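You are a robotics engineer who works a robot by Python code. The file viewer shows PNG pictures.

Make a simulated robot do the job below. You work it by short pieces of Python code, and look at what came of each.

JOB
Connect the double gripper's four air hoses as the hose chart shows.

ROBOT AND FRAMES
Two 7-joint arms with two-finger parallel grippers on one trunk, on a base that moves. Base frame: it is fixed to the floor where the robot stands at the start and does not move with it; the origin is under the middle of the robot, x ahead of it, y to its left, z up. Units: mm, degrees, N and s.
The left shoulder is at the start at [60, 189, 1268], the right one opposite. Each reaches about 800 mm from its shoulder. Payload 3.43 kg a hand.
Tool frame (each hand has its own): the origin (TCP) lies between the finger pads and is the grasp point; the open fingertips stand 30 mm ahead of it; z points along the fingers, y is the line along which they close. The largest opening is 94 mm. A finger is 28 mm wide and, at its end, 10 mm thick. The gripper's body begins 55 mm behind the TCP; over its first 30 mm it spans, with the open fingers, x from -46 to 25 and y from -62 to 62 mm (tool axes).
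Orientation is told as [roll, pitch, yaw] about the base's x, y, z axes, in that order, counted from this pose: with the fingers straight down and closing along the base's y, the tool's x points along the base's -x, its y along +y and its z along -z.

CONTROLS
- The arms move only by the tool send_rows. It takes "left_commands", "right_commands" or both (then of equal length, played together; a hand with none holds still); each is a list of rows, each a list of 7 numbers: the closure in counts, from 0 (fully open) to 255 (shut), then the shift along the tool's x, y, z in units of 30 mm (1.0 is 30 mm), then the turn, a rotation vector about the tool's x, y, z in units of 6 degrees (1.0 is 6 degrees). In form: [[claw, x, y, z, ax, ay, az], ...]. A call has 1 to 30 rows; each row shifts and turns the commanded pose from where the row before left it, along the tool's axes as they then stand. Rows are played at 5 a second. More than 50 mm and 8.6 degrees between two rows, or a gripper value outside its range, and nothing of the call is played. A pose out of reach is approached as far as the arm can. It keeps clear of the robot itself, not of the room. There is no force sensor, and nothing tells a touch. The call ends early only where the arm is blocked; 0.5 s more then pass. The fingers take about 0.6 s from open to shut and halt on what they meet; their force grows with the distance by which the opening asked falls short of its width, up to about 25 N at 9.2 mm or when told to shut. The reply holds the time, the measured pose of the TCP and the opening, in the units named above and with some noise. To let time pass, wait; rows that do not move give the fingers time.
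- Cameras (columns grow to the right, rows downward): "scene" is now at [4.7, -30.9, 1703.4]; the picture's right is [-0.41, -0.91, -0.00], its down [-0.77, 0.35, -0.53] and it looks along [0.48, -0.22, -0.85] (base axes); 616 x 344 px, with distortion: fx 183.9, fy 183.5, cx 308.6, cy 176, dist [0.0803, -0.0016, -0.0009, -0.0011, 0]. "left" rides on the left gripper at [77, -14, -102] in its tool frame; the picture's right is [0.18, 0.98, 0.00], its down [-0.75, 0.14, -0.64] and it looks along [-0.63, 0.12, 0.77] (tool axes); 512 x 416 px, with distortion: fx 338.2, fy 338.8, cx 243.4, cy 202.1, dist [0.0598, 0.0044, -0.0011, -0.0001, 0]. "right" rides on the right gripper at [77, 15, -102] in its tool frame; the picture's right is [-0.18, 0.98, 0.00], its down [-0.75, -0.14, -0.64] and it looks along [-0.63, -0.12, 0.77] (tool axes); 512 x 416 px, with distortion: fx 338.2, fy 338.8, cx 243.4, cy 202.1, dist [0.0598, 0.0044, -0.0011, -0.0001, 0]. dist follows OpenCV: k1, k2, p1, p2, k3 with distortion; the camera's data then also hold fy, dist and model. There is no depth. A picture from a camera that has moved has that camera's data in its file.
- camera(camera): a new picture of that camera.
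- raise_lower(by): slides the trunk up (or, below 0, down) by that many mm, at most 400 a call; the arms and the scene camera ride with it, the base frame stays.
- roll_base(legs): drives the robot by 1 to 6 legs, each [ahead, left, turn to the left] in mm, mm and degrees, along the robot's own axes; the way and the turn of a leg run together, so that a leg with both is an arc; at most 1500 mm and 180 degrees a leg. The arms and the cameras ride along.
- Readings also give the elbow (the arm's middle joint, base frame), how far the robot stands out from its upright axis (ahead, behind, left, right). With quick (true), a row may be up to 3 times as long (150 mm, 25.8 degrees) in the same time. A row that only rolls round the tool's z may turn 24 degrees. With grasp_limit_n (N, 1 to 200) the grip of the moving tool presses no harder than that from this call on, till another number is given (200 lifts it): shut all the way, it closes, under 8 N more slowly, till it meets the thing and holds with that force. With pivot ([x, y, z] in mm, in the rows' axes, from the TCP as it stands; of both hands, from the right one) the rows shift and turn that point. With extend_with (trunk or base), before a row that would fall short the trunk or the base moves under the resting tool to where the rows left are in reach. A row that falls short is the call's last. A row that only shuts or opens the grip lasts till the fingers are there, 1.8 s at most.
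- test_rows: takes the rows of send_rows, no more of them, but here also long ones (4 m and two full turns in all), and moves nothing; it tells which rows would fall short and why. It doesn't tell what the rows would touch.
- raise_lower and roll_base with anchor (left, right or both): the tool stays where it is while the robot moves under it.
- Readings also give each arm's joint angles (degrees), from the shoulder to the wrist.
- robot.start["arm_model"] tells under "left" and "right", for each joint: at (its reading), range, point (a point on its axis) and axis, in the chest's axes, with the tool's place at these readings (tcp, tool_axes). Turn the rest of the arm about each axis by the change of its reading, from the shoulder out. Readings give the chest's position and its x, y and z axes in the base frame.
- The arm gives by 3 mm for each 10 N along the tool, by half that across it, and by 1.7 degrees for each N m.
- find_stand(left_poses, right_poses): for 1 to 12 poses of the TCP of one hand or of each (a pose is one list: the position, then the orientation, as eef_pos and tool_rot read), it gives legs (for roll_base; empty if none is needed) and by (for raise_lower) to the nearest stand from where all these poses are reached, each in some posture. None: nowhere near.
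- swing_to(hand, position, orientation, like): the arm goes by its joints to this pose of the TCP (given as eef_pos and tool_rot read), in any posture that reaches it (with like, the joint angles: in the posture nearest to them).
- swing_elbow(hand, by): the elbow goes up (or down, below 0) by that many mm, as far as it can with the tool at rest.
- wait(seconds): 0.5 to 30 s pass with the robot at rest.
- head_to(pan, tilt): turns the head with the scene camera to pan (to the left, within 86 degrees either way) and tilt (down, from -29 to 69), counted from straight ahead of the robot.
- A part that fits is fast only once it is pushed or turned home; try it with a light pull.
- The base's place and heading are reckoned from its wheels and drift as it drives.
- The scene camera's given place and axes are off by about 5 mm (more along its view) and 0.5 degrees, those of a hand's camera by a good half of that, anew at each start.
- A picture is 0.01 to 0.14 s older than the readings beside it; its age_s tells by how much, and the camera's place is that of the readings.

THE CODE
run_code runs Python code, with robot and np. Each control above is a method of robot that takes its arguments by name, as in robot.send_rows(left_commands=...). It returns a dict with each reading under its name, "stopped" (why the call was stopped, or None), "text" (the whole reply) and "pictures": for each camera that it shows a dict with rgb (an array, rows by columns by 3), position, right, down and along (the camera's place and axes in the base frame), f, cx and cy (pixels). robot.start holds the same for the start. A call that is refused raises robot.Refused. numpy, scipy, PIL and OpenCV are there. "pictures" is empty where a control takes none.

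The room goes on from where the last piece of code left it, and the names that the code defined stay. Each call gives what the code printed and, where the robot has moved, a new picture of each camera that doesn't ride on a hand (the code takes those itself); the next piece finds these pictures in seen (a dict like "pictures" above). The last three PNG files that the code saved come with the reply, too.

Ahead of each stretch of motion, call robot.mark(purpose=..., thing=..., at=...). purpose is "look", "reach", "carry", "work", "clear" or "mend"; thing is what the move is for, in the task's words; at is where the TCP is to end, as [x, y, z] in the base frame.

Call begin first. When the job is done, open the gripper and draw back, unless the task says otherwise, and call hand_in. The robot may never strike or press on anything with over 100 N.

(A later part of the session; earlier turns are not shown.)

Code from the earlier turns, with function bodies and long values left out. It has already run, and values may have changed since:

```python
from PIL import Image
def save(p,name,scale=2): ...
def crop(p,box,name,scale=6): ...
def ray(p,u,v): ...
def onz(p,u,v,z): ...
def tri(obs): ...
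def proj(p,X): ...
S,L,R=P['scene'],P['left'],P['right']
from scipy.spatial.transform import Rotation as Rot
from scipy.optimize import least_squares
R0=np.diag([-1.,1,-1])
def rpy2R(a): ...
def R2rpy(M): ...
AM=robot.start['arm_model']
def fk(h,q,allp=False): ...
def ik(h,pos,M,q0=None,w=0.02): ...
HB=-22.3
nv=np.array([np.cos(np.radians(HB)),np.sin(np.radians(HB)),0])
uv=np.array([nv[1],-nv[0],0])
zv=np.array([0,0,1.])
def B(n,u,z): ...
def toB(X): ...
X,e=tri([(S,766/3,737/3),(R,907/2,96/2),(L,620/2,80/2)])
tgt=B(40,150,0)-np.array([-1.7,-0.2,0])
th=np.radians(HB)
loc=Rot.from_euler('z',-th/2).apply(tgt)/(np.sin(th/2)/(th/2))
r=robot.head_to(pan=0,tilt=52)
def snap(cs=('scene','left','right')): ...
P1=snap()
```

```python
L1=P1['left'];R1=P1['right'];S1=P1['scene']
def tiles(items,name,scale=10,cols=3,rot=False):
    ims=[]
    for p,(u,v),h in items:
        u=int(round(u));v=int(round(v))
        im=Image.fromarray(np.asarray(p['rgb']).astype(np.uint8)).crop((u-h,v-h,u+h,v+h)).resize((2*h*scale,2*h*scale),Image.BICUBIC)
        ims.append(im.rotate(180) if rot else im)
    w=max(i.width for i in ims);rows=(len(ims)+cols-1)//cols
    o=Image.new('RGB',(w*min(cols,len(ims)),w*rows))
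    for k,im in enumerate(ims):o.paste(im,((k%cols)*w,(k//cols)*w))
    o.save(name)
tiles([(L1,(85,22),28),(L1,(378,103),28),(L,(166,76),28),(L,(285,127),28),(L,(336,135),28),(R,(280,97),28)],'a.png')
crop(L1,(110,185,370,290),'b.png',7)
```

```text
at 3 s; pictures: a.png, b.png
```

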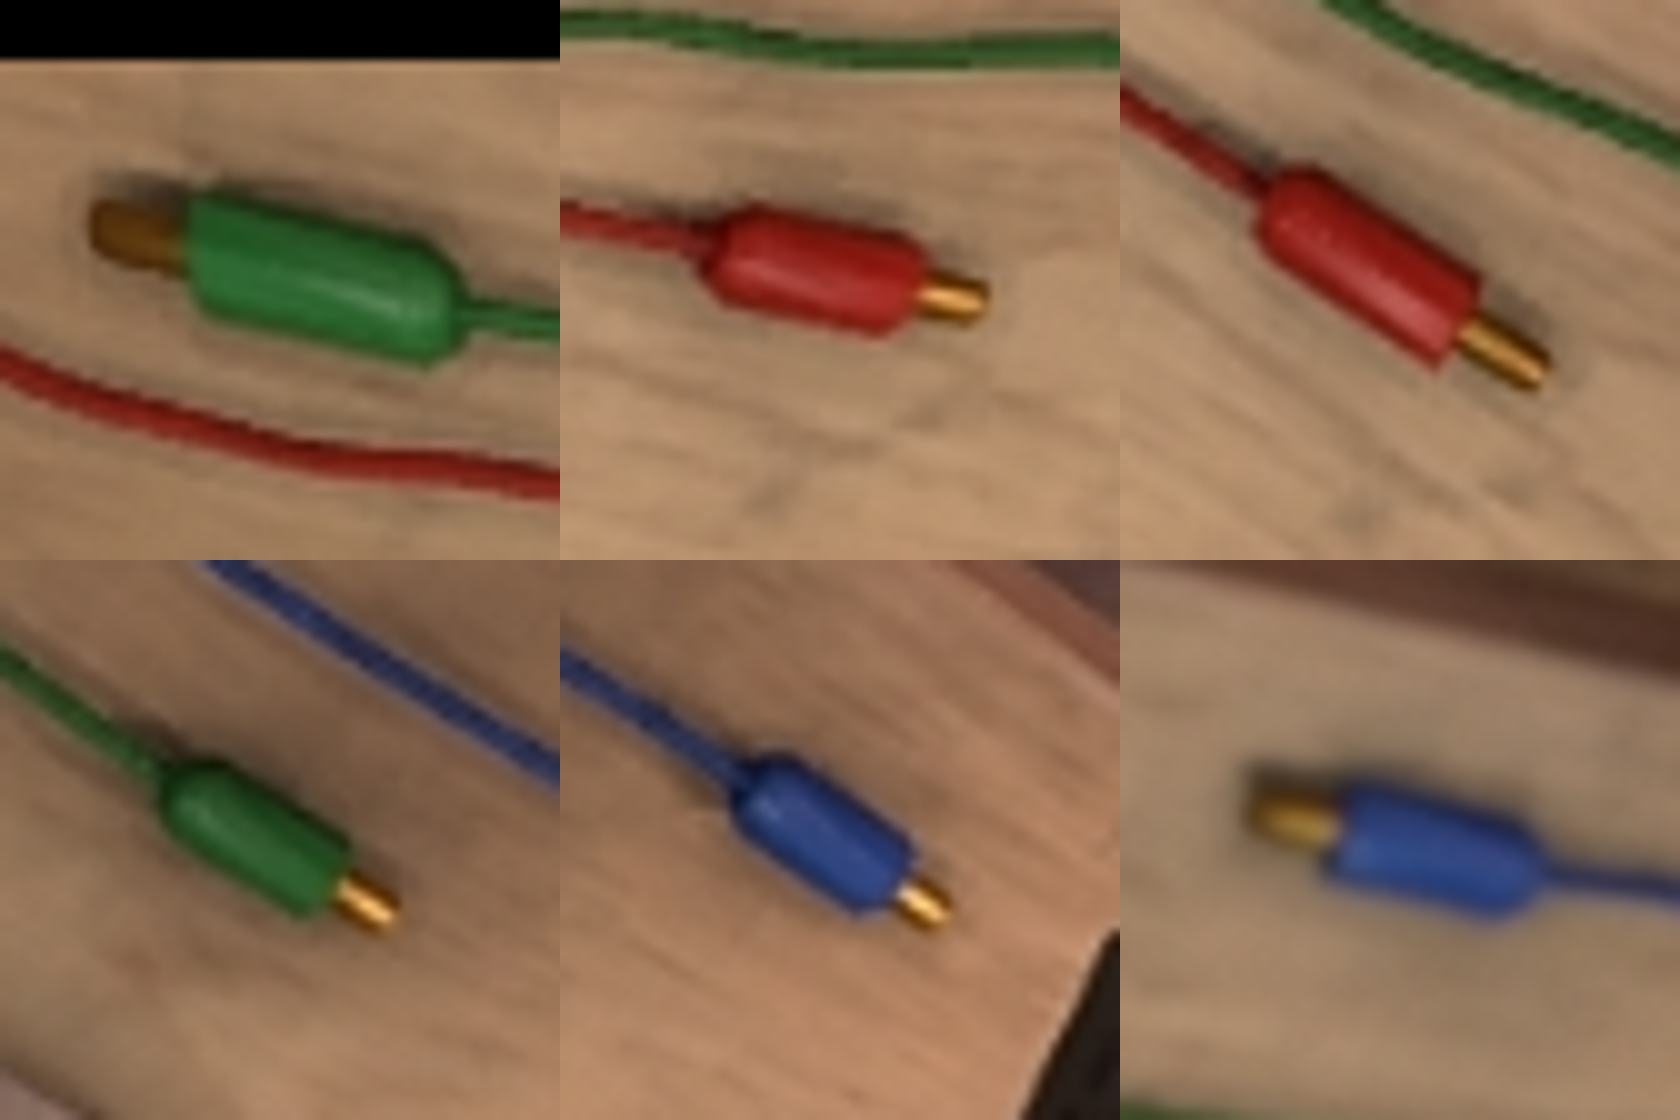

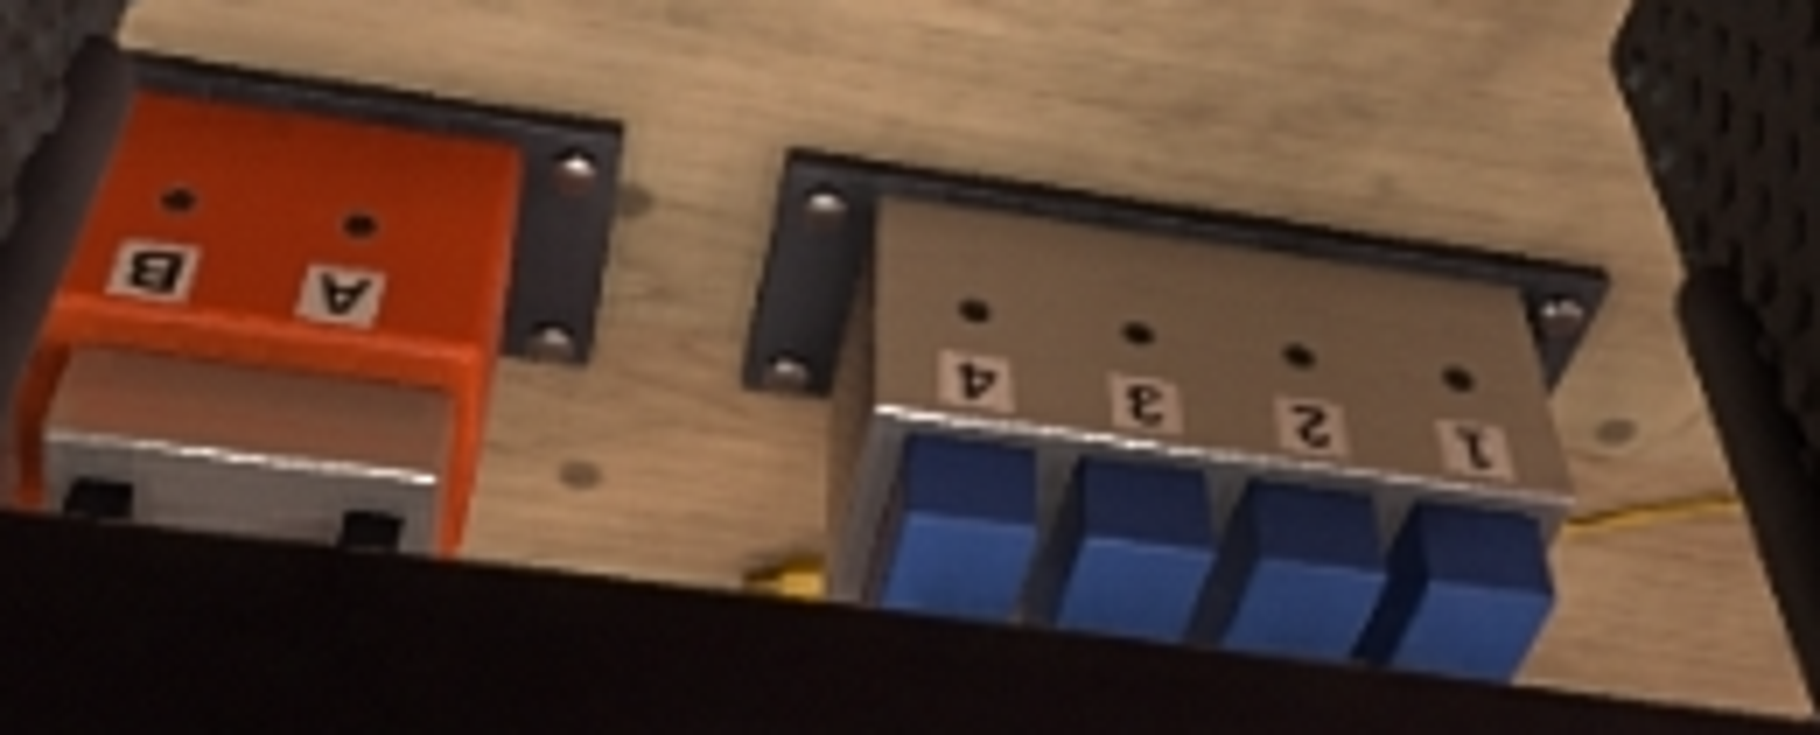

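```python
def T(obs,name=''):
    X,e=tri(obs);print(name,toB(X),e);return X
T([(L,195/2,139/2),(L1,626/2,242/2)],'knot')
T([(L,285/2,217/2),(L1,705/2,278/2)],'knot')
T([(L,441/2,261/2),(L1,867/2,261/2)],'chart corner')
T([(L1,405/2,329/2),(R,578/2,450/2)],'knot3')
T([(L,166-28+420/10,76-28+372/10),(L1,378-28+(985-560)/10,103-28+300/10)],'red tip')
b=lambda x,y:(110+(x+.5)/7-.5,185+(y+.5)/7-.5)
s=lambda x,y:(150+(x+.5)/6-.5,90+(y+.5)/6-.5)
s0=lambda x,y:(280+(x+.5)/14-.5,115+(y+.5)/14-.5)
T([(L1,*b(1458,379)),(S1,*s(779,527)),(S,*s0(260,519))],'1')
T([(L1,*b(1298,356)),(S1,*s(827,527)),(S,*s0(370,517))],'2')
T([(L1,*b(1137,333)),(S1,*s(875,527)),(S,*s0(481,513))],'3')
T([(L1,*b(975,310)),(S1,*s(922,527)),(S,*s0(592,511))],'4')
T([(L1,*b(360,224)),(S,*s0(987,502))],'A')
T([(L1,*b(178,199)),(S,*s0(1100,497))],'B')
T([(L1,*b(1298,356)),(L,3.5,170.5)],'2 LL')
for n,xy,z in [('yel',(780,580),857),('yelh',(1565,530),852),('yelh2',(1730,503),852),('vb FR',(790,150),853),('vb BR',(745,390),853),('vb FL',(1605,270),853),('g FL',(622,122),853),('g BL',(586,365),853)]: print(n,toB(onz(L1,*b(*xy),z)))
```

```text
knot [464.7  61.5 858.2] [1.2, 1.2]
knot [484.3 -11.3 857.5] [0.8, 0.8]
chart corner [ 448.6 -127.5  860.5] [0.4, 0.4]
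knot3 [601.4 222.3 823.9] [0.3, 0.3]
red tip [417.5 -42.7 865.7] [0.6, 0.6]
1 [682.9 -12.3 897. ] [3.4, 2.1, 1.8]
2 [684.9  31.7 894.4] [3.4, 2.2, 1.8]
3 [686.   76.4 893.2] [3.8, 2.3, 2.2]
4 [686.1 120.8 892.7] [3.8, 2.8, 2.5]
A [694.3 285.3 880. ] [2.3, 2.3]
B [702.5 334.6 871.1] [2.4, 2.4]
2 LL [ 549.4   86.  1025. ] [3.7, 3.7]
yel [844.7 150.9 857. ]
yelh [780.7 -89.8 852. ]
yelh2 [ 758.9 -135.3  852. ]
vb FR [668.5 174.  853. ]
vb BR [764.3 173.4 853. ]
vb FL [670.5 -60.9 853. ]
g FL [666.9 220.1 853. ]
g BL [762.3 221.  853. ]
at 3 s; pictures: none, as the robot has not moved
```

```python
def pose(n,u,z,yaw=0,tilt=0,roll=0):
    M=Rot.from_euler('z',HB+yaw,degrees=True).as_matrix()@Rot.from_euler('xy',[roll,-tilt],degrees=True).as_matrix()@R0
    return B(n,u,z),M
def pl(p): return [float(x) for x in list(p[0])+list(R2rpy(p[1]))]
for n in [700,740,770,800,840]:
    print(n,robot.find_stand(left_poses=[pl(pose(n,-100,884,90,0))])['text'].replace('\n',' '),'|',robot.find_stand(left_poses=[pl(pose(n,-100,884,0,25))])['text'].replace('\n',' '))
print(robot.find_stand(right_poses=[pl(pose(840,130,884,-75,20))])['text'])
print(robot.find_stand(left_poses=[pl(pose(840,130,884,-75,20))])['text'])
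print(robot.find_stand(left_poses=[pl(pose(690,-420,884,100,20))])['text'])
for cz in [1150,1200,1250,1300]:
    o=[]
    for d in [560,580,600,620,640]:
        q,e=ik('left',np.array([60+d,189,884-cz]),rpy2R([0,0,90]),[0,80,0,40,0,40,90]);o.append(round(e,1))
    print(cz,o,q)
# chart plane
for xy in [(600,607),(584,565),(612,778),(650,607)]: print(ray(S1,*s(*xy))[1],toB(onz(S1,*s(*xy),858)))
T([(L,462/2,481/2),(L1,987/2,472/2)],'blue line top')
T([(L,409/2,459/2),(L1,931/2,465/2)],'box corner')
T([(L,470/2,290/2),(L1,906/2,281/2)],'box corner')
```

```text
700 legs: [[0.0, 150.0, 0.0], [0.0, 0.0, -60.0]] by: -100.0 | legs: [[75.0, 0.0, 0.0]] by: -100.0
740 legs: [[75.0, 150.0, 0.0], [0.0, 0.0, -90.0]] by: -100.0 | legs: [[75.0, 75.0, 0.0]] by: -200.0
770 legs: [[75.0, 225.0, 0.0], [0.0, 0.0, -90.0]] by: -100.0 | legs: [[75.0, 75.0, 0.0]] by: -200.0
800 legs: [[75.0, 225.0, 0.0], [0.0, 0.0, -90.0]] by: -200.0 | legs: [[0.0, 150.0, 0.0], [0.0, 0.0, -60.0]] by: -200.0
840 legs: None by: None | legs: [[75.0, 150.0, 0.0], [0.0, 0.0, -90.0]] by: -200.0
legs: [[75.0, 0.0, 0.0], [0.0, 0.0, 90.0]]
by: -200.0
legs: [[75.0, 75.0, 0.0], [0.0, 0.0, -90.0]]
by: -200.0
legs: [[0.0, 375.0, 0.0], [0.0, 0.0, -60.0]]
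by: -200.0
1150 [np.float64(1.9), np.float64(11.4), np.float64(21.2), np.float64(31.5), np.float64(42.3)] [ -0.1  87.  -12.3  40.2  -0.1  55.   90.1]
1200 [np.float64(0.0), np.float64(9.1), np.float64(19.8), np.float64(31.0), np.float64(42.8)] [ -0.1  95.  -12.3  32.6  -0.1  55.   90.1]
1250 [np.float64(0.0), np.float64(10.8), np.float64(22.5), np.float64(34.9), np.float64(48.0)] [ -0.1 103.2 -12.3  24.1  -0.1  55.   90.1]
1300 [np.float64(5.2), np.float64(17.7), np.float64(30.8), np.float64(44.6), np.float64(58.6)] [ -0.1 109.7 -12.3  19.6  -0.1  51.9  90.1]
[ 0.6  0.1 -0.8] [ 622.5 -174.4  858. ]
[ 0.6  0.1 -0.8] [ 669.7 -198.7  858. ]
[ 0.5  0.1 -0.9] [ 454.9 -130.2  858. ]
[ 0.6  0.  -0.8] [ 622.4 -129.2  858. ]
blue line top [ 528.9 -200.3  997.9] [0.3, 0.3]
box corner [ 526.5 -155.  1001.9] [0.3, 0.3]
box corner [ 453.7 -157.4  871.8] [0.6, 0.6]
at 3 s; pictures: scene
```

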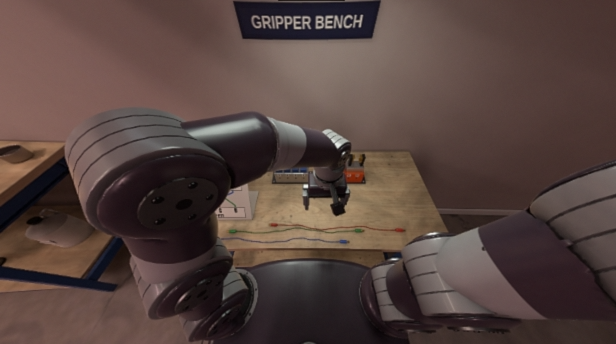

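```python
from scipy.spatial.transform import Slerp
from scipy.ndimage import gaussian_filter1d
ST={'r':r}
CLAW={'left':0,'right':0}
def cur(h):
    r=ST['r'];return np.array(r[h+'_eef_pos'],float),rpy2R(r[h+'_tool_rot'])
def dense(start,wps,vmm=40,vdeg=7.5,blend=0.25):
    """polyline in pose space, corners rounded; returns function of s (in rows) and total"""
    ps=[start]+list(wps);cs=[0]
    for a,b in zip(ps[:-1],ps[1:]):
        cs.append(cs[-1]+max(np.linalg.norm(b[0]-a[0])/vmm,np.degrees(Rot.from_matrix(a[1].T@b[1]).magnitude())/vdeg,1e-3))
    cs=np.array(cs);sl=Slerp(cs,Rot.from_matrix([p[1] for p in ps]));PP=np.array([p[0] for p in ps])
    def raw(s): 
        s=np.clip(s,0,cs[-1]);return np.stack([np.interp(s,cs,PP[:,k]) for k in range(3)],-1),sl(s)
    def f(s):
        w=min(blend*4,s,cs[-1]-s)
        ss=s+np.linspace(-1,1,9)*max(w,0);p,q=raw(ss);return p.mean(0),q.mean().as_matrix()
    return f,cs[-1]
def prof(N):
    v=np.ones(N)
    if N>=5: v[0]=.45;v[1]=.85;v[-1]=.35;v[-2]=.75
    elif N>=3: v[0]=.7;v[-1]=.6
    return np.cumsum(v)/v.sum(),v.sum()
def nrows(tot):
    N=1
    while prof(N)[1]<tot:N+=1
    return N
def mkrows(start,poses,claws):
    rows=[];p,M=start
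    for (p2,M2),c in zip(poses,claws):
        rows.append([float(c)]+[float(x) for x in M.T@(p2-p)/30]+[float(x) for x in np.degrees(Rot.from_matrix(M.T@M2).as_rotvec())/6])
        p,M=p2,M2
    return rows
def plan(left=None,right=None,claw={},vmm=40,vdeg=7.5,blend=0.25,N=None,start={}):
    fs={h:dense(start.get(h) or cur(h),w,vmm,vdeg,blend) for h,w in (('left',left),('right',right)) if w}
    N=N or max(nrows(t) for f,t in fs.values());out={}
    for h,(f,t) in fs.items():
        poses=[f(x*t) for x in prof(N)[0]]
        c=claw.get(h,CLAW[h])
        out[h+'_commands']=mkrows(start.get(h) or cur(h),poses,[c]*N)
    return out
def status(hs=('left','right')):
    r=ST['r']
    for h in hs:
        p,M=cur(h);a=R2rpy(Rot.from_euler('z',-HB,degrees=True).as_matrix()@M)
        print(h,toB(p),'rpy',a,'open',r[h+'_opening'],'q',r[h+'_joint angles'])
    print('t',r['time_s'],'stopped',r['stopped'],'chest',toB(r['chest position']))
def send(cmd,**kw):
    N=len(next(iter(cmd.values())))
    for i in range(0,N,30):
        r=robot.send_rows(**{k:v[i:i+30] for k,v in cmd.items()},**kw);ST['r']=r
        for k,v in cmd.items(): CLAW[k.split('_')[0]]=v[min(N,i+30)-1][0]
        if r['stopped']: print('STOPPED',r['text']);break
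    status([k.split('_')[0] for k in cmd]);return r
def test(cmd): print(len(next(iter(cmd.values()))),'rows:',robot.test_rows(**cmd)['text'])
status()
for z in [1168,1140]: print('chest front',toB(onz(S1,310,260,z)))
for w in [pose(620,-50,1130,55,22),pose(640,-50,1100,55,25)]:
    test(plan(left=[pose(520,40,1200,30,15),w]))
```

```text
left [ 325.3  198.7 1243.1] rpy [0.1 0.  0.3] open 94.1 q [-46.9, 10.2, -2.4, 117.8, -0.1, 54.4, 46.9]
right [ 110.   602.6 1220.8] rpy [0.1 0.  0.2] open 94.0 q [88.8, -0.7, 3.1, 130.1, 0.0, 47.6, -88.8]
t 3.5 stopped None chest [  41.8  152.7 1267.3]
chest front [ 193.   155.5 1168. ]
chest front [ 199.8  155.6 1140. ]
12 rows: every row is in reach
13 rows: every row is in reach
at 3 s; pictures: scene
```

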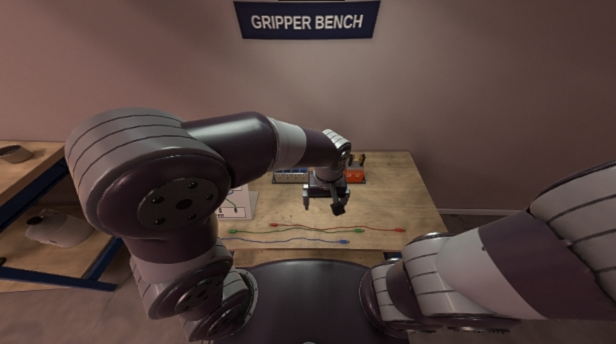

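```python
w=pose(630,-45,1130,55,22)
robot.mark(purpose="reach",thing="yellow air hose",at=[float(x) for x in w[0]])
send(plan(left=[pose(520,45,1200,30,15),w]))
P2=snap(('scene','left'));L2=P2['left'];S2=P2['scene']
def saver(p,name,scale=2):
    im=Image.fromarray(np.asarray(p['rgb']).astype(np.uint8)).rotate(180)
    im.resize((int(im.width*scale),int(im.height*scale)),Image.BICUBIC).save(name)
save(L2,'l.png',3);crop(S2,(150,90,470,260),'a.png',6)
```

```text
left [ 628.8  -42.4 1128.8] rpy [ -0.  -22.   54.9] open 94.1 q [-7.0, 45.5, 1.3, 82.0, -28.4, 43.9, 81.2]
t 6.9 stopped None chest [  44.5  150.5 1267.5]
at 7 s; pictures: scene, l.png, a.png
```

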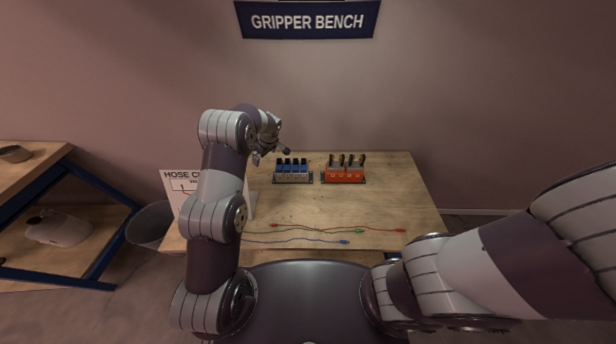

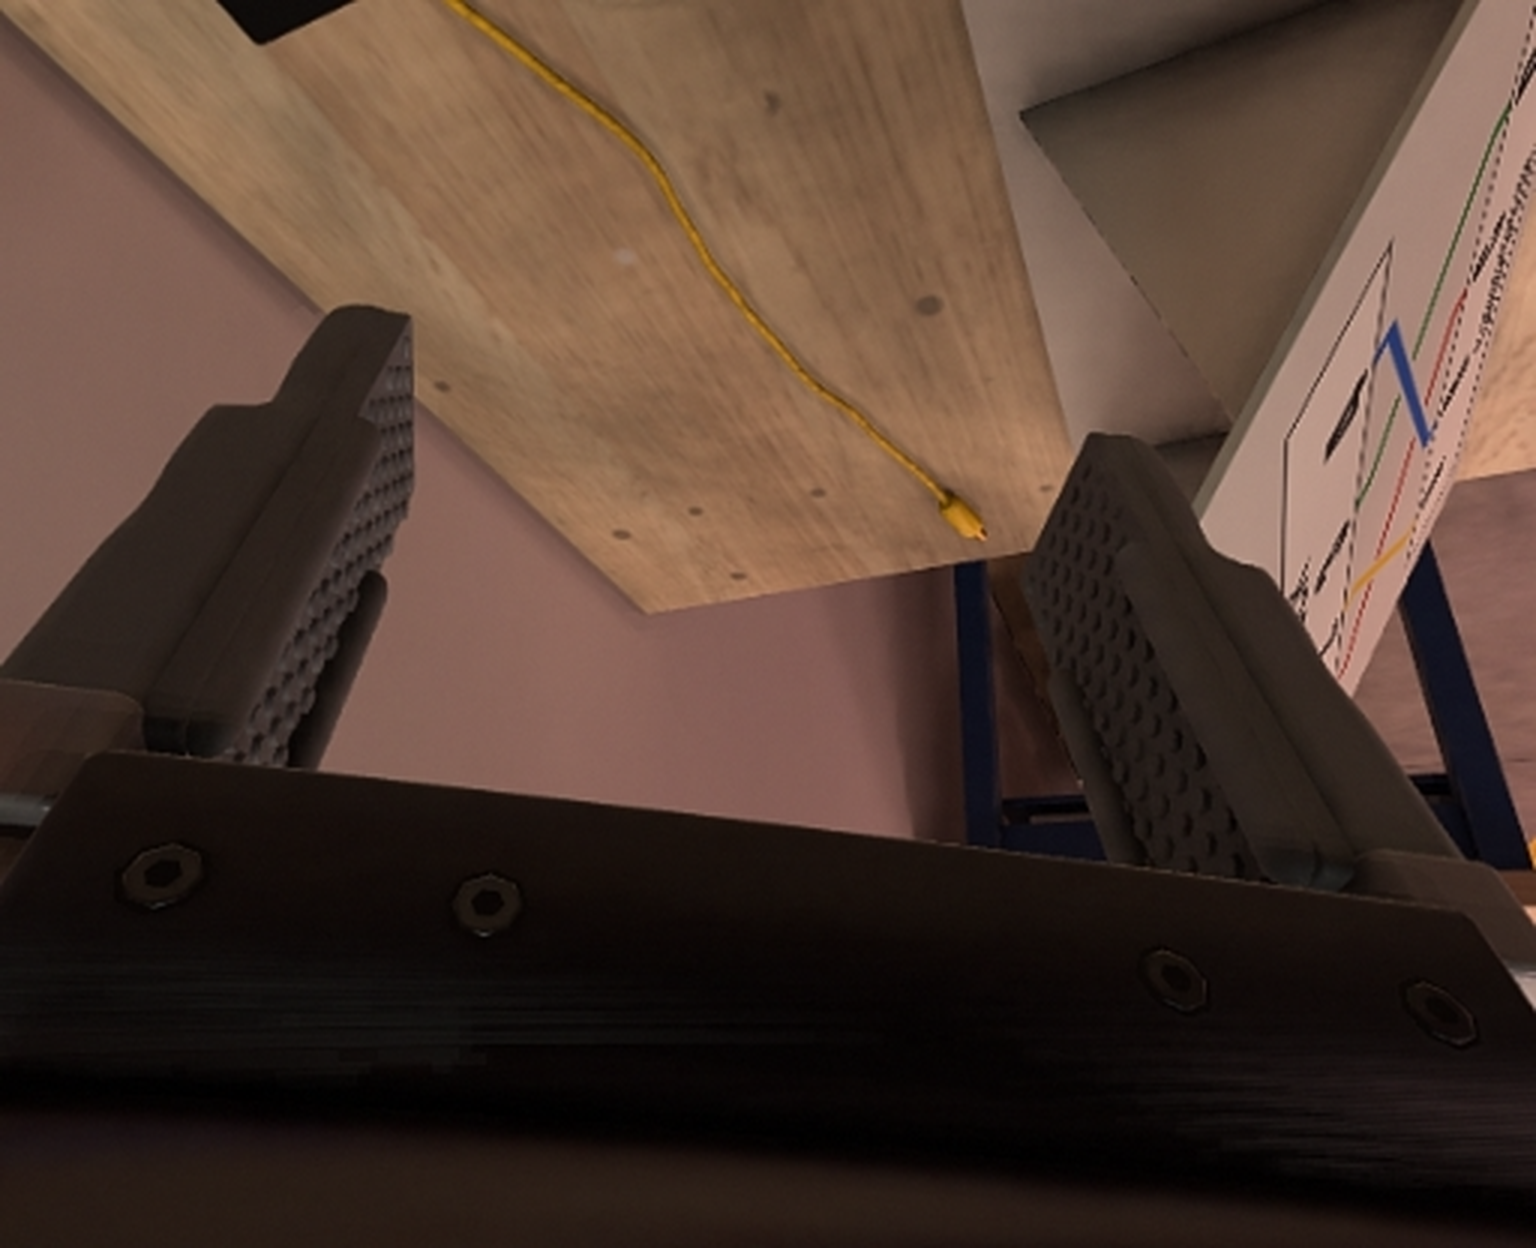

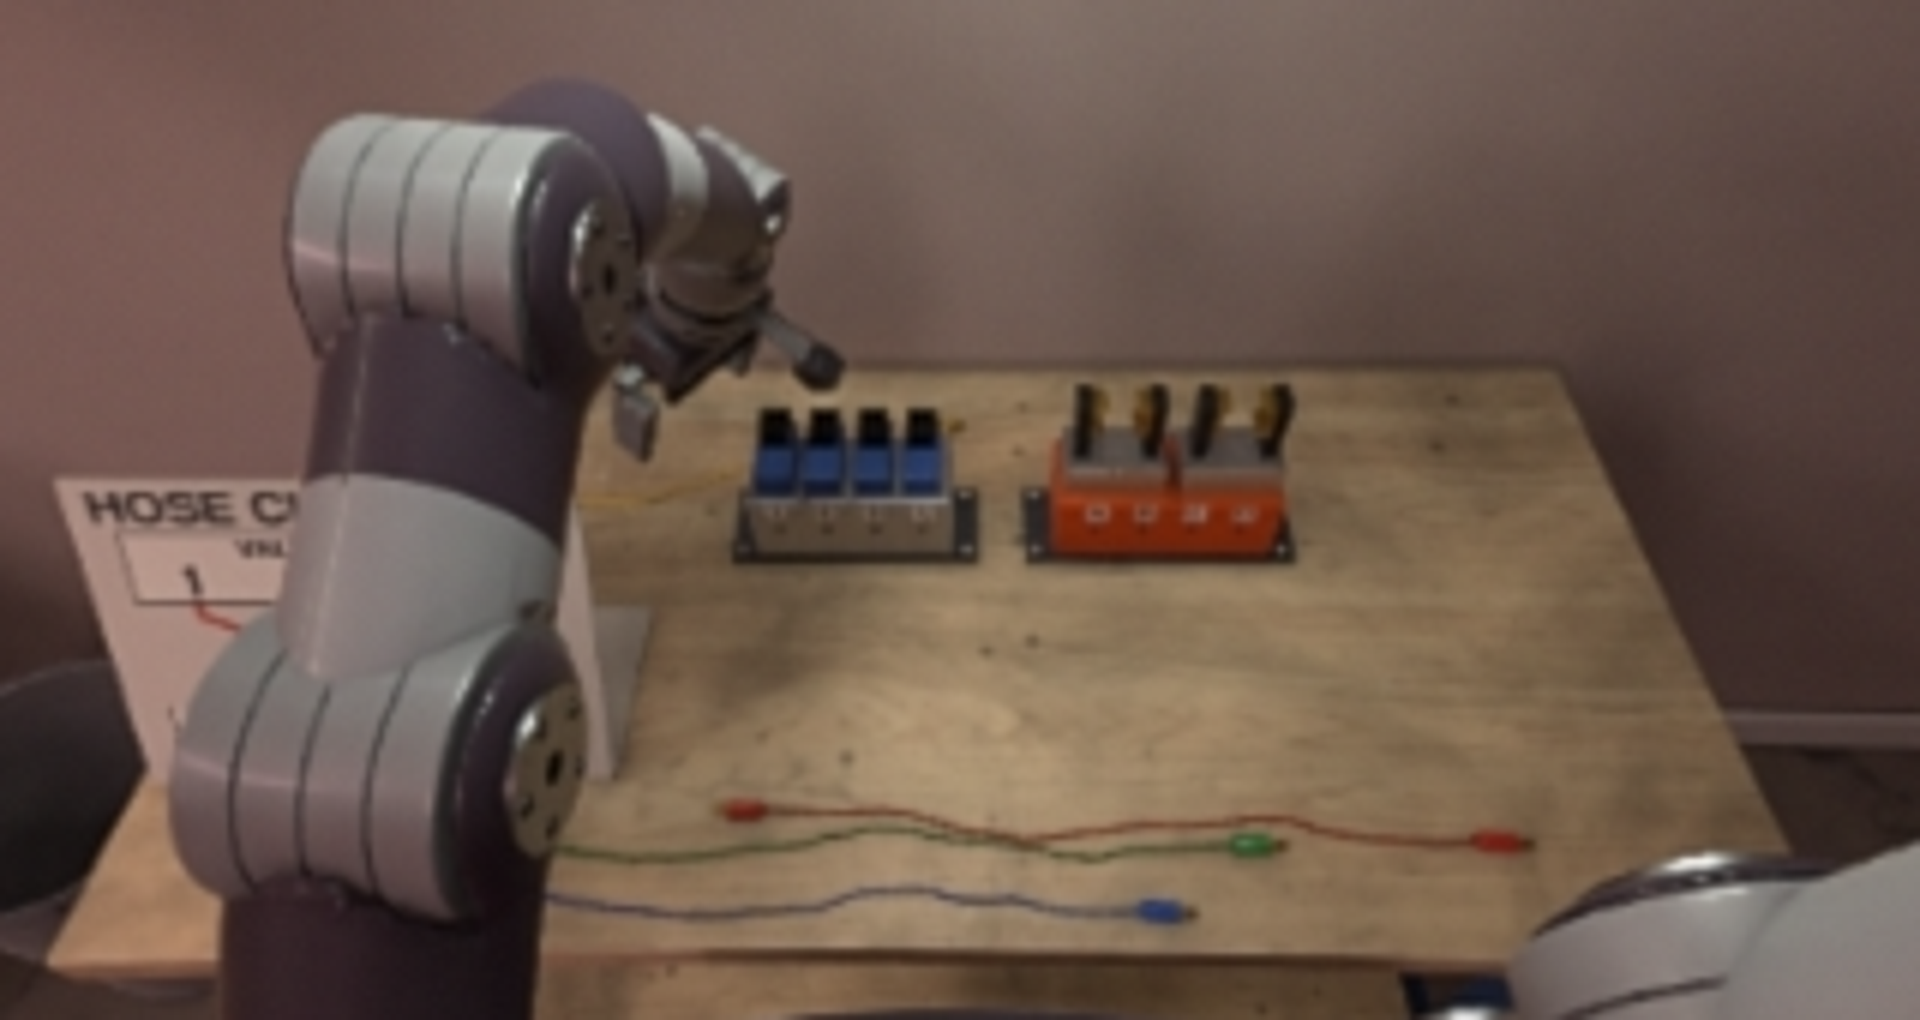

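```python
ZT=858
for xy in [(452,2),(560,85),(640,150),(700,250),(760,325),(820,393),(870,428),(944,498)]: print(toB(onz(L2,xy[0]/3,xy[1]/3,ZT+2)))
print('plug',toB(onz(L2,962/3,516/3,ZT+8)),toB(onz(L2,984/3,538/3,ZT+8)))
for xy in [(962,2),(1070,455),(1020,113),(650,613),(1000,557)]: print('foot',toB(onz(L2,xy[0]/3,xy[1]/3,ZT+2)))
# chart top-left corner on the chart plane
p0=B(448,-128,860);p1=B(527,-155,1002);nn=np.cross(uv,p1-p0);nn/=np.linalg.norm(nn)
def onplane(p,u,v,X0,nn):
    o,d=ray(p,u,v);return o+d*((X0-o)@nn)/(d@nn)
print('top',toB(onplane(S2,*s(55,477),p0,nn)),toB(onplane(S2,*s(300,478),p0,nn)))
print(toB(onz(S2,*s(955,426),ZT+8)))
tiles([(L2,(320,172),20),(L2,(440,180),70)],'a.png',8)
```

```text
[772.8 -85.6 860. ]
[ 755.3 -123.7  860. ]
[ 741.5 -157.4  860. ]
[ 741.5 -208.6  860. ]
[ 735.2 -257.5  860. ]
[ 726. -311.  860.]
[ 711.5 -345.6  860. ]
[ 692.1 -419.6  860. ]
plug [ 685.1 -431.9  866. ] [ 678.8 -458.8  866. ]
foot [ 617.2 -150.4  860. ]
foot [ 621.5 -403.3  860. ]
foot [ 607.5 -196.6  860. ]
foot [ 922.7 -490.   860. ]
foot [ 676.4 -492.6  860. ]
top [ 577.8 -475.8 1093.2] [ 578.  -314.7 1093.7]
[842.6 149.2 866. ]
at 7 s; pictures: none, as the robot has not moved
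```

```python
robot.mark(purpose="reach",thing="yellow air hose",at=[float(x) for x in B(741,-195,888)])
r=robot.roll_base(legs=[[70,0,0]]);ST['r']=r;print(r['text']);status()
def tp(n,u,z,yaw,tilt,off=(0,0,30),roll=0):
    p,M=pose(n,u,z,yaw,tilt,roll);return p-M@np.array(off,float),M
g=tp(741,-195,862,65,15);print(toB(g[0]))
test(plan(left=[tp(725,-110,1070,60,20),tp(738,-185,960,65,15),g]))
P3=snap(('scene','left'));L3=P3['left'];save(L3,'l.png',3)
```

```text
time_s: 8.4
left_eef_pos: [666.3, -228.2, 1128.1]
left_tool_rot: [0.2, -21.9, 32.4]
left_opening: 94.1
left_joint angles: [-6.9, 45.5, 1.3, 82.1, -28.4, 43.9, 81.2]
left_elbow: [397.9, -152.9, 1464.6]
right_eef_pos: [-59.6, -626.3, 1220.1]
right_tool_rot: [0.0, 0.3, -22.3]
right_opening: 94.0
right_joint angles: [88.7, -0.7, 3.1, 130.1, -0.1, 47.6, -88.7]
right_elbow: [14.7, -418.5, 1581.4]
trunk travel left (down, up): [-840.0, 150.0]
robot x, y, heading: [46.5, -183.3, -22.2]
stands out: [650.0, 251.0, 267.0, 514.0]
chest position: [50.9, -184.2, 1268.1]
chest axes: [[0.9253, -0.3792, -0.0037], [0.3792, 0.9253, 0.0007], [0.0032, -0.002, 1.0]]
head pan, tilt: [0.0, 52.0]
left [ 703.1  -41.7 1128.1] rpy [  0.2 -21.9  54.7] open 94.1 q [-6.9, 45.5, 1.3, 82.1, -28.4, 43.9, 81.2]
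right [ 182.5  602.1 1220.1] rpy [-0.   0.3 -0. ] open 94.0 q [88.7, -0.7, 3.1, 130.1, -0.1, 47.6, -88.7]
t 8.4 stopped None chest [ 117.   151.1 1268.1]
[ 737.7 -188.   891. ]
10 rows: every row is in reach
at 8 s; pictures: scene, l.png
```

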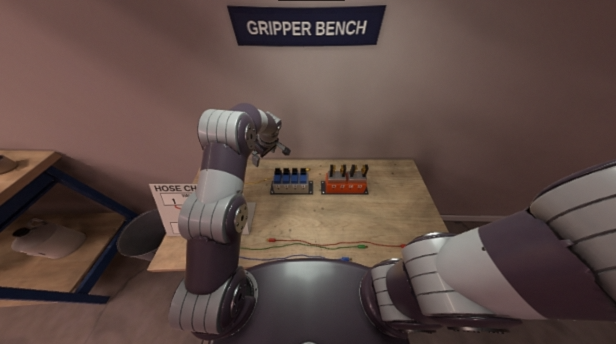

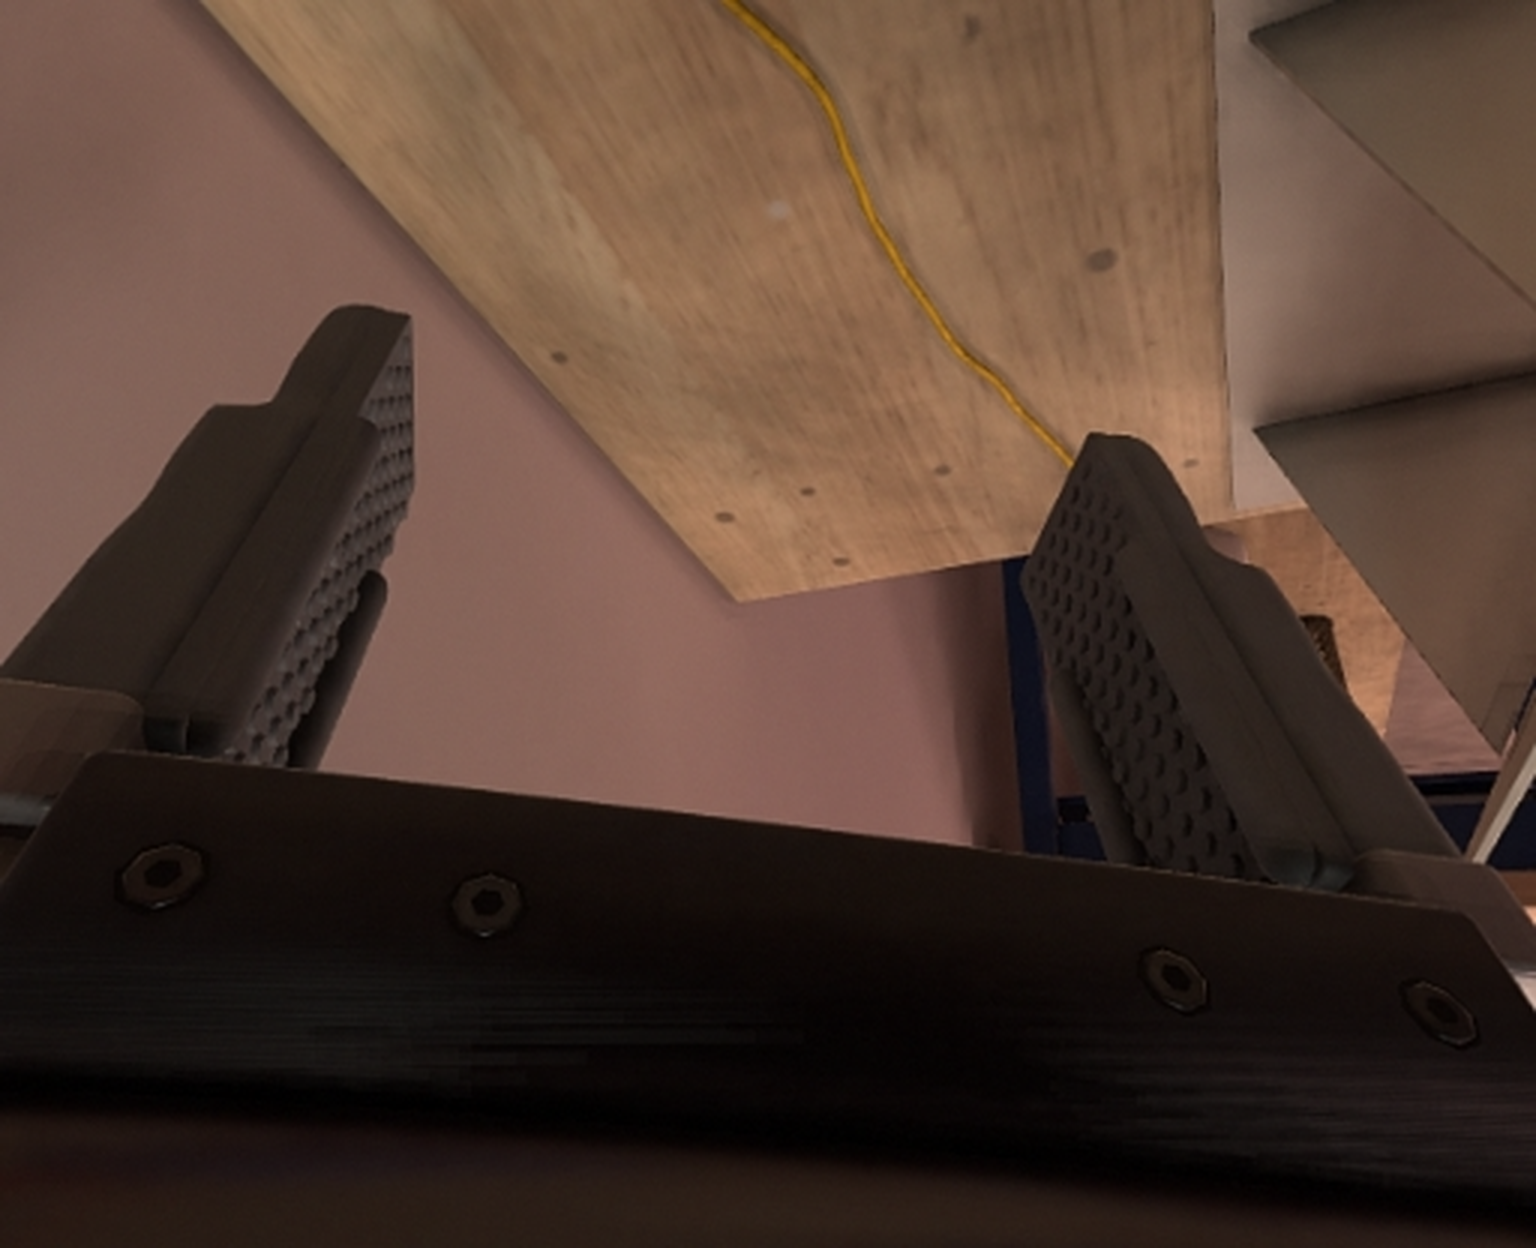

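```python
def intool(h,p,u,v,y):
    pos,M=cur(h);X=onplane(p,u,v,pos+M[:,1]*y,M[:,1]);return M.T@(X-pos)
for xy,y in [((410,313),-47),((413,490),-47),((1090,434),47),((1022,580),47)]: print(intool('left',L3,xy[0]/3-.33,xy[1]/3-.33,y))
for a,b_ in [((928,305),(1101,260)),((625,257),(778,210)),((818,492),(941,470)),((442,386),(559,357))]:
    T([(L2,a[0]/3-.33,a[1]/3-.33),(L3,b_[0]/3-.33,b_[1]/3-.33)])
send(plan(left=[tp(732,-155,1065,60,18),tp(740,-193,925,65,15)],claw={'left':165}))
L4=snap(('left',))['left'];save(L4,'l.png',3)
```

```text
[  7.9 -47.   38.1]
[-22.2 -47.   37.6]
[17.1 47.  18.9]
[-7.7 47.  18.3]
 [ 663.4 -279.7  852.5] [0.2, 0.2]
 [ 777.6 -204.8  852.6] [0.3, 0.3]
 [ 763.5 -404.7  847.7] [0.3, 0.3]
 [ 911.2 -244.4  852.9] [0.3, 0.3]
left [ 735.2 -186.4  957.2] rpy [ -0.2 -15.1  65.1] open 33.0 q [10.5, 77.7, -0.1, 52.4, -18.2, 42.3, 67.4]
t 10.7 stopped None chest [ 114.9  150.6 1267.5]
at 11 s; pictures: scene, l.png
```

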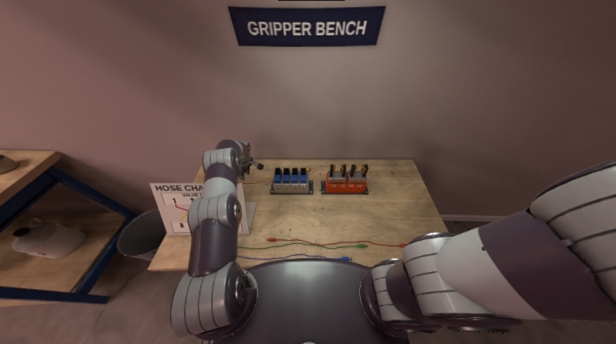

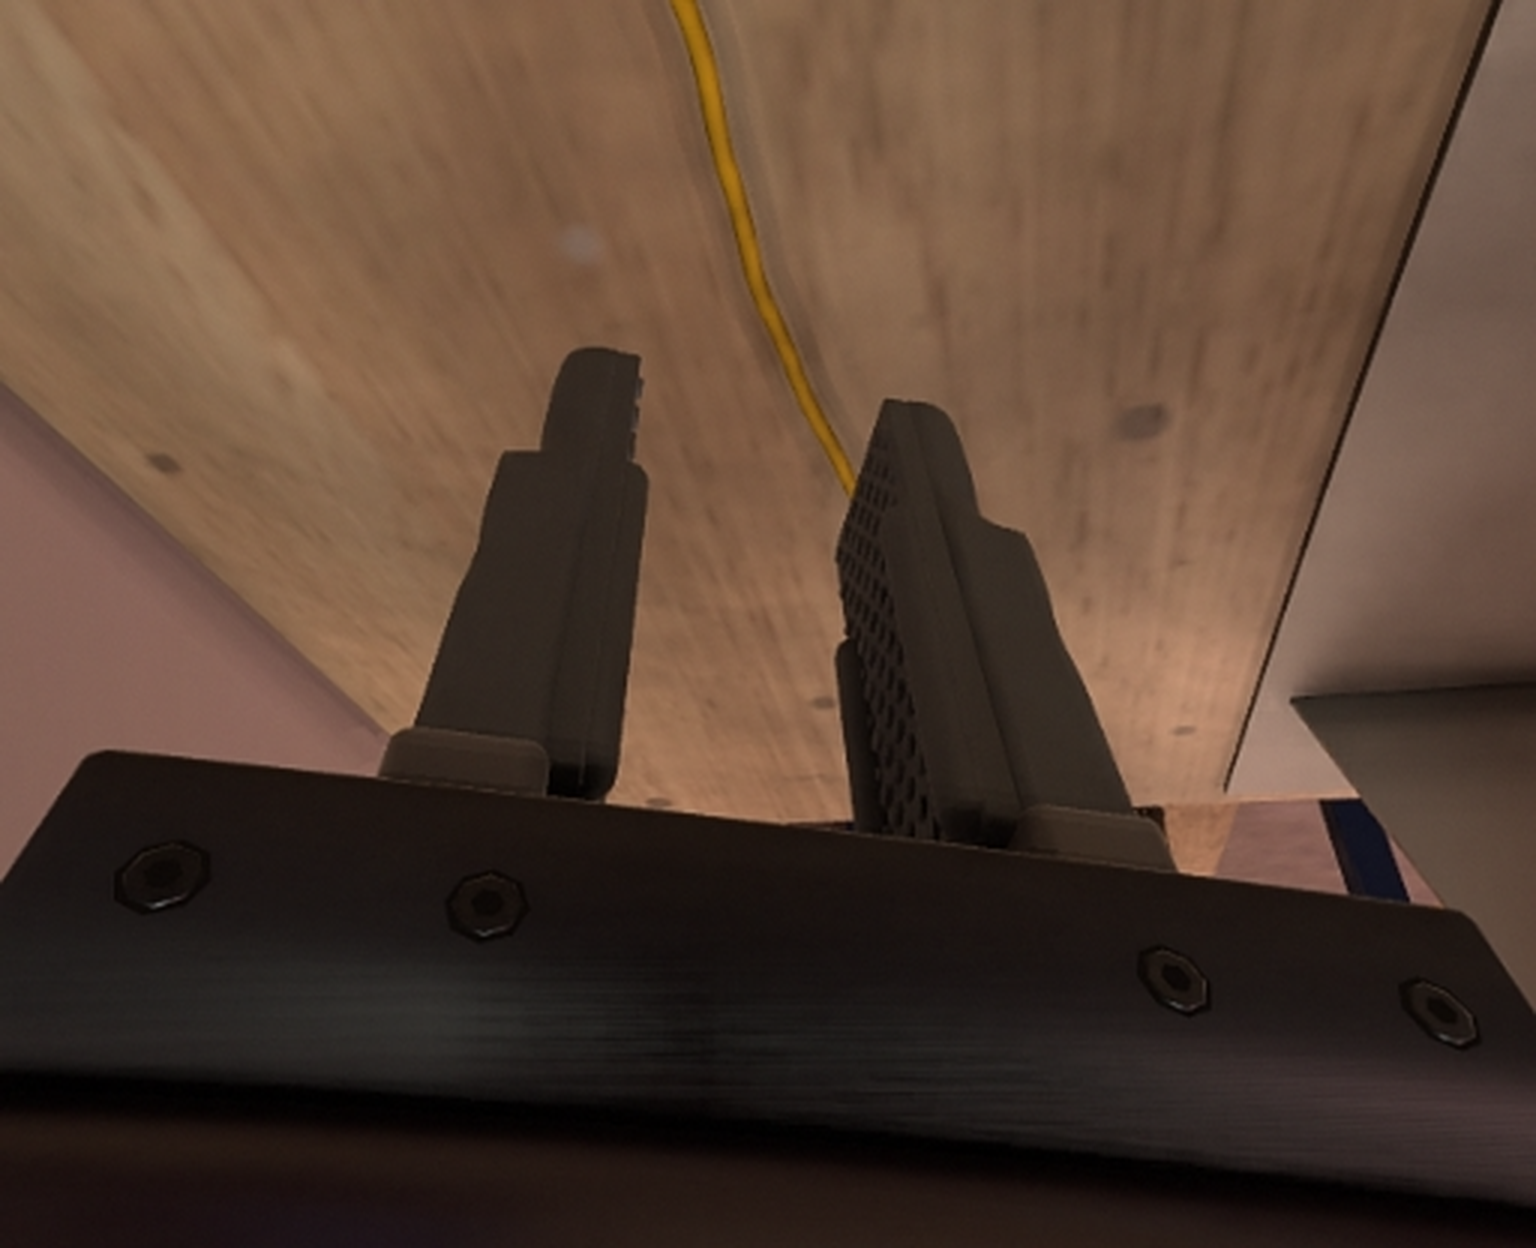

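```python
def withtool(p,h,r=None):
    r=r or ST['r'];p=dict(p);p['h']=h;p['tp']=np.array(r[h+'_eef_pos'],float);p['tM']=rpy2R(r[h+'_tool_rot']);return p
L4=withtool(L4,'left')
def camintool(p): 
    C=np.stack([p['right'],p['down'],p['along']],1);return p['tM'].T@(p['position']-p['tp']),p['tM'].T@C
np.set_printoptions(precision=3);print(camintool(L4))
rr=robot.camera(camera='left');print(rr.keys())
np.set_printoptions(precision=1)
tiles([(L3,(137,104),10),(L3,(363,145),10),(L3,(341,193),10),(L4,(213,118),10),(L4,(295,133),10),(L4,(279,185),10)],'a.png',25)
c3=lambda x,y:(x/3-.33,y/3-.33)
T([(L3,*c3(1101,260)),(L4,*c3(1141,421))]);T([(L3,*c3(778,210)),(L4,*c3(579,243))]);T([(L3,*c3(559,357)),(L4,*c3(164,463))]);T([(L3,*c3(941,470)),(L4,*c3(824,703))]);T([(L3,*c3(1190,463)),(L4,*c3(1184,730))])
```

```text
(array([ 77.415, -14.27 , -99.971]), array([[ 0.186, -0.753, -0.631],
       [ 0.983,  0.142,  0.12 ],
       [-0.001, -0.642,  0.767]]))
dict_keys(['stopped', 'text', 'taken', 'pictures'])
 [ 663.4 -280.7  851.1] [0.2, 0.2]
 [ 776.  -201.8  856. ] [0.3, 0.3]
 [ 913.  -246.2  850.2] [0.2, 0.2]
 [ 761.3 -396.7  853.2] [0.3, 0.3]
 [ 640.1 -439.   851.3] [0.1, 0.1]
at 11 s; pictures: a.png
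```

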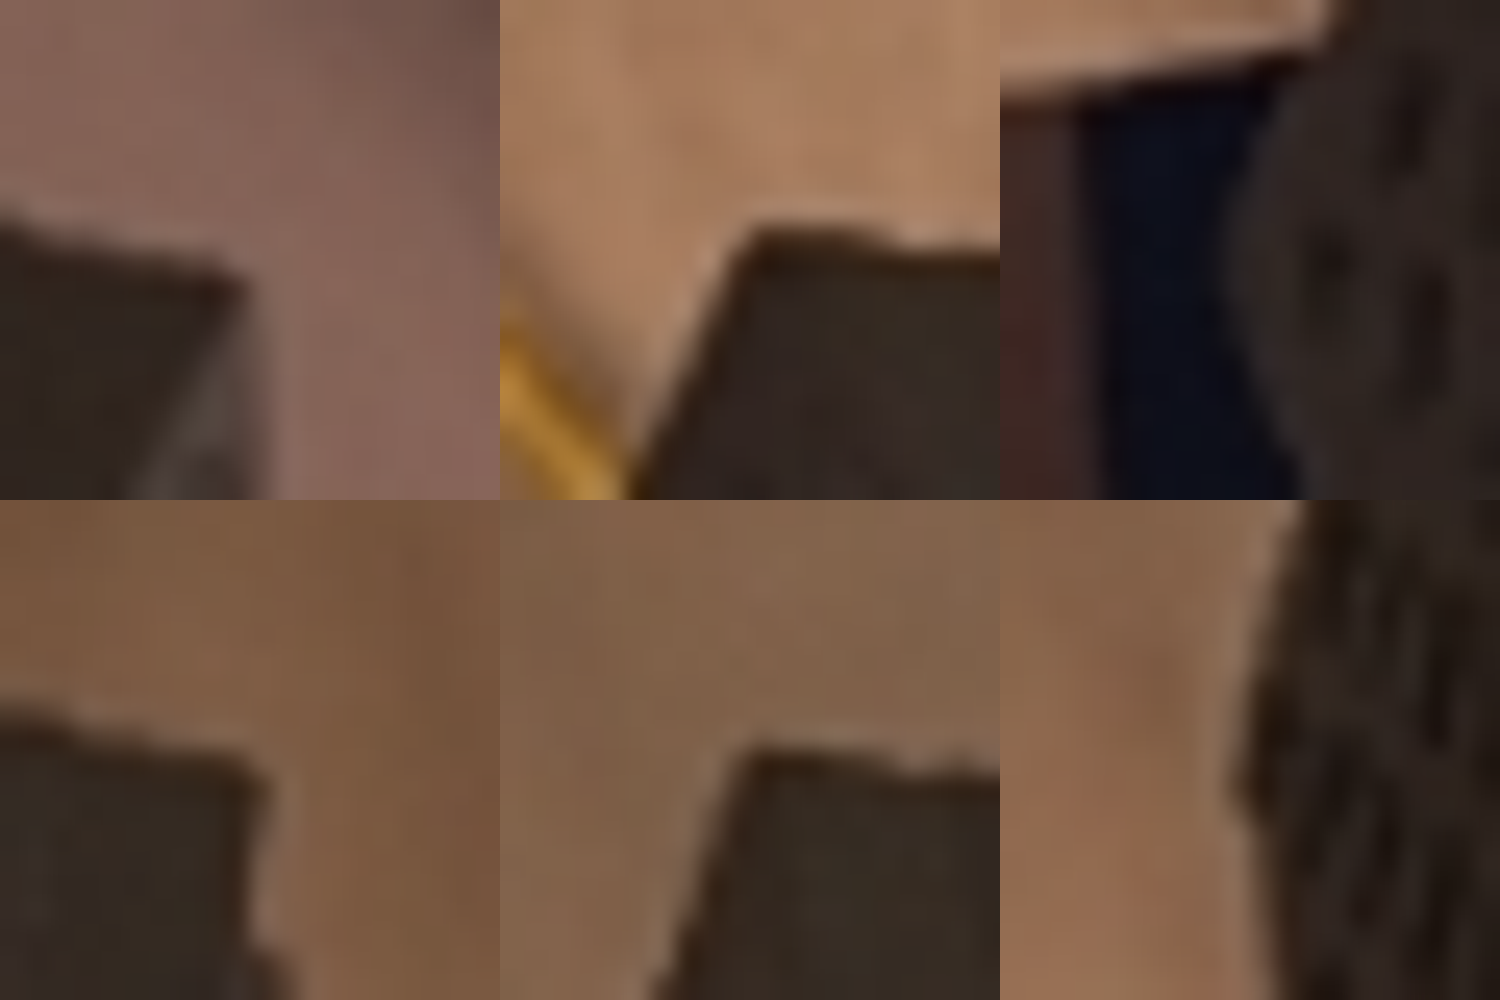

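```python
def Cm(p):
    C=np.stack([p['right'],p['down'],p['along']],1);U,_,V=np.linalg.svd(C);return U@V
CT={}
for h,p in (('left',L),('right',R)):
    p=withtool(p,h,robot.start);CT[h]=(camintool(p)[0],p['tM'].T@Cm(p))
np.set_printoptions(precision=3);print(CT);np.set_printoptions(precision=1)
def toolof(p,h):
    M=Cm(p)@CT[h][1].T;return np.array(p['position'])-M@CT[h][0],M
L4b=snap(('left',))['left']
print(toB(toolof(L4,'left')[0]),toB(toolof(L4b,'left')[0]),L4b['age_s'])
T([(L3,*c3(1101,260)),(L4b,*c3(1141,421))])
# fingertip corners
def tl(k,cx,cy,x,y,sc=25,h=10,cols=3): return (cx-h+((x-(k%cols)*2*h*sc))/sc-.5, cy-h+((y-(k//cols)*2*h*sc))/sc-.5)
FC=[(tl(0,137,104,252,280),-47.05,1),(tl(1,363,145,745,222),47.05,1),(tl(3,213,118,275,768),-16.5,1),(tl(4,295,133,740,745),16.5,1),(tl(2,341,193,1218,255),47.05,-1),(tl(5,279,185,1232,790),16.5,-1)]
def camT(h,d=np.zeros(6)):
    C=CT[h][1]@Rot.from_rotvec(np.radians(d[3:])).as_matrix();p=dict(L)
    p.update(position=CT[h][0]+d[:3],right=C[:,0],down=C[:,1],along=C[:,2]);return p
def res(x):
    p=camT('left',x[:6]);o=[]
    for uv_,y,sg in FC: o+=list((proj(p,[sg*x[6],y+np.sign(y)*x[7],30])[0]-uv_)/0.4)
    return np.r_[o,x[:3]/3,x[3:6]/0.3,(x[6]-13)/2,x[7]/.5]
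s_=least_squares(res,np.r_[np.zeros(6),13,0]);np.set_printoptions(precision=2);print(s_.x,s_.fun)
print(np.abs(L4b['rgb'].astype(float)-L4['rgb']).mean())
save(L4b,'l.png',3)
```

```text
{'left': (array([  78.3  ,  -14.045, -101.65 ]), array([[ 0.183, -0.754, -0.631],
       [ 0.983,  0.142,  0.115],
       [ 0.003, -0.641,  0.768]])), 'right': (array([  78.175,   13.775, -100.34 ]), array([[-0.184, -0.753, -0.632],
       [ 0.983, -0.142, -0.118],
       [-0.001, -0.643,  0.766]]))}
[ 735.2 -187.8  955.9] [ 735.2 -187.8  955.9] 0.038
 [ 663.4 -280.7  851.1] [0.2, 0.2]
[-0.02 -2.35  2.37  0.08  0.08  0.21 14.1   0.68] [ 0.5   0.64  1.18 -0.35 -0.55  0.53 -0.18 -0.54 -0.74  2.86 -0.42 -3.24
 -0.01 -0.78  0.79  0.28  0.27  0.71  0.55  1.35]
1.041824732071314
at 11 s; pictures: l.png
```

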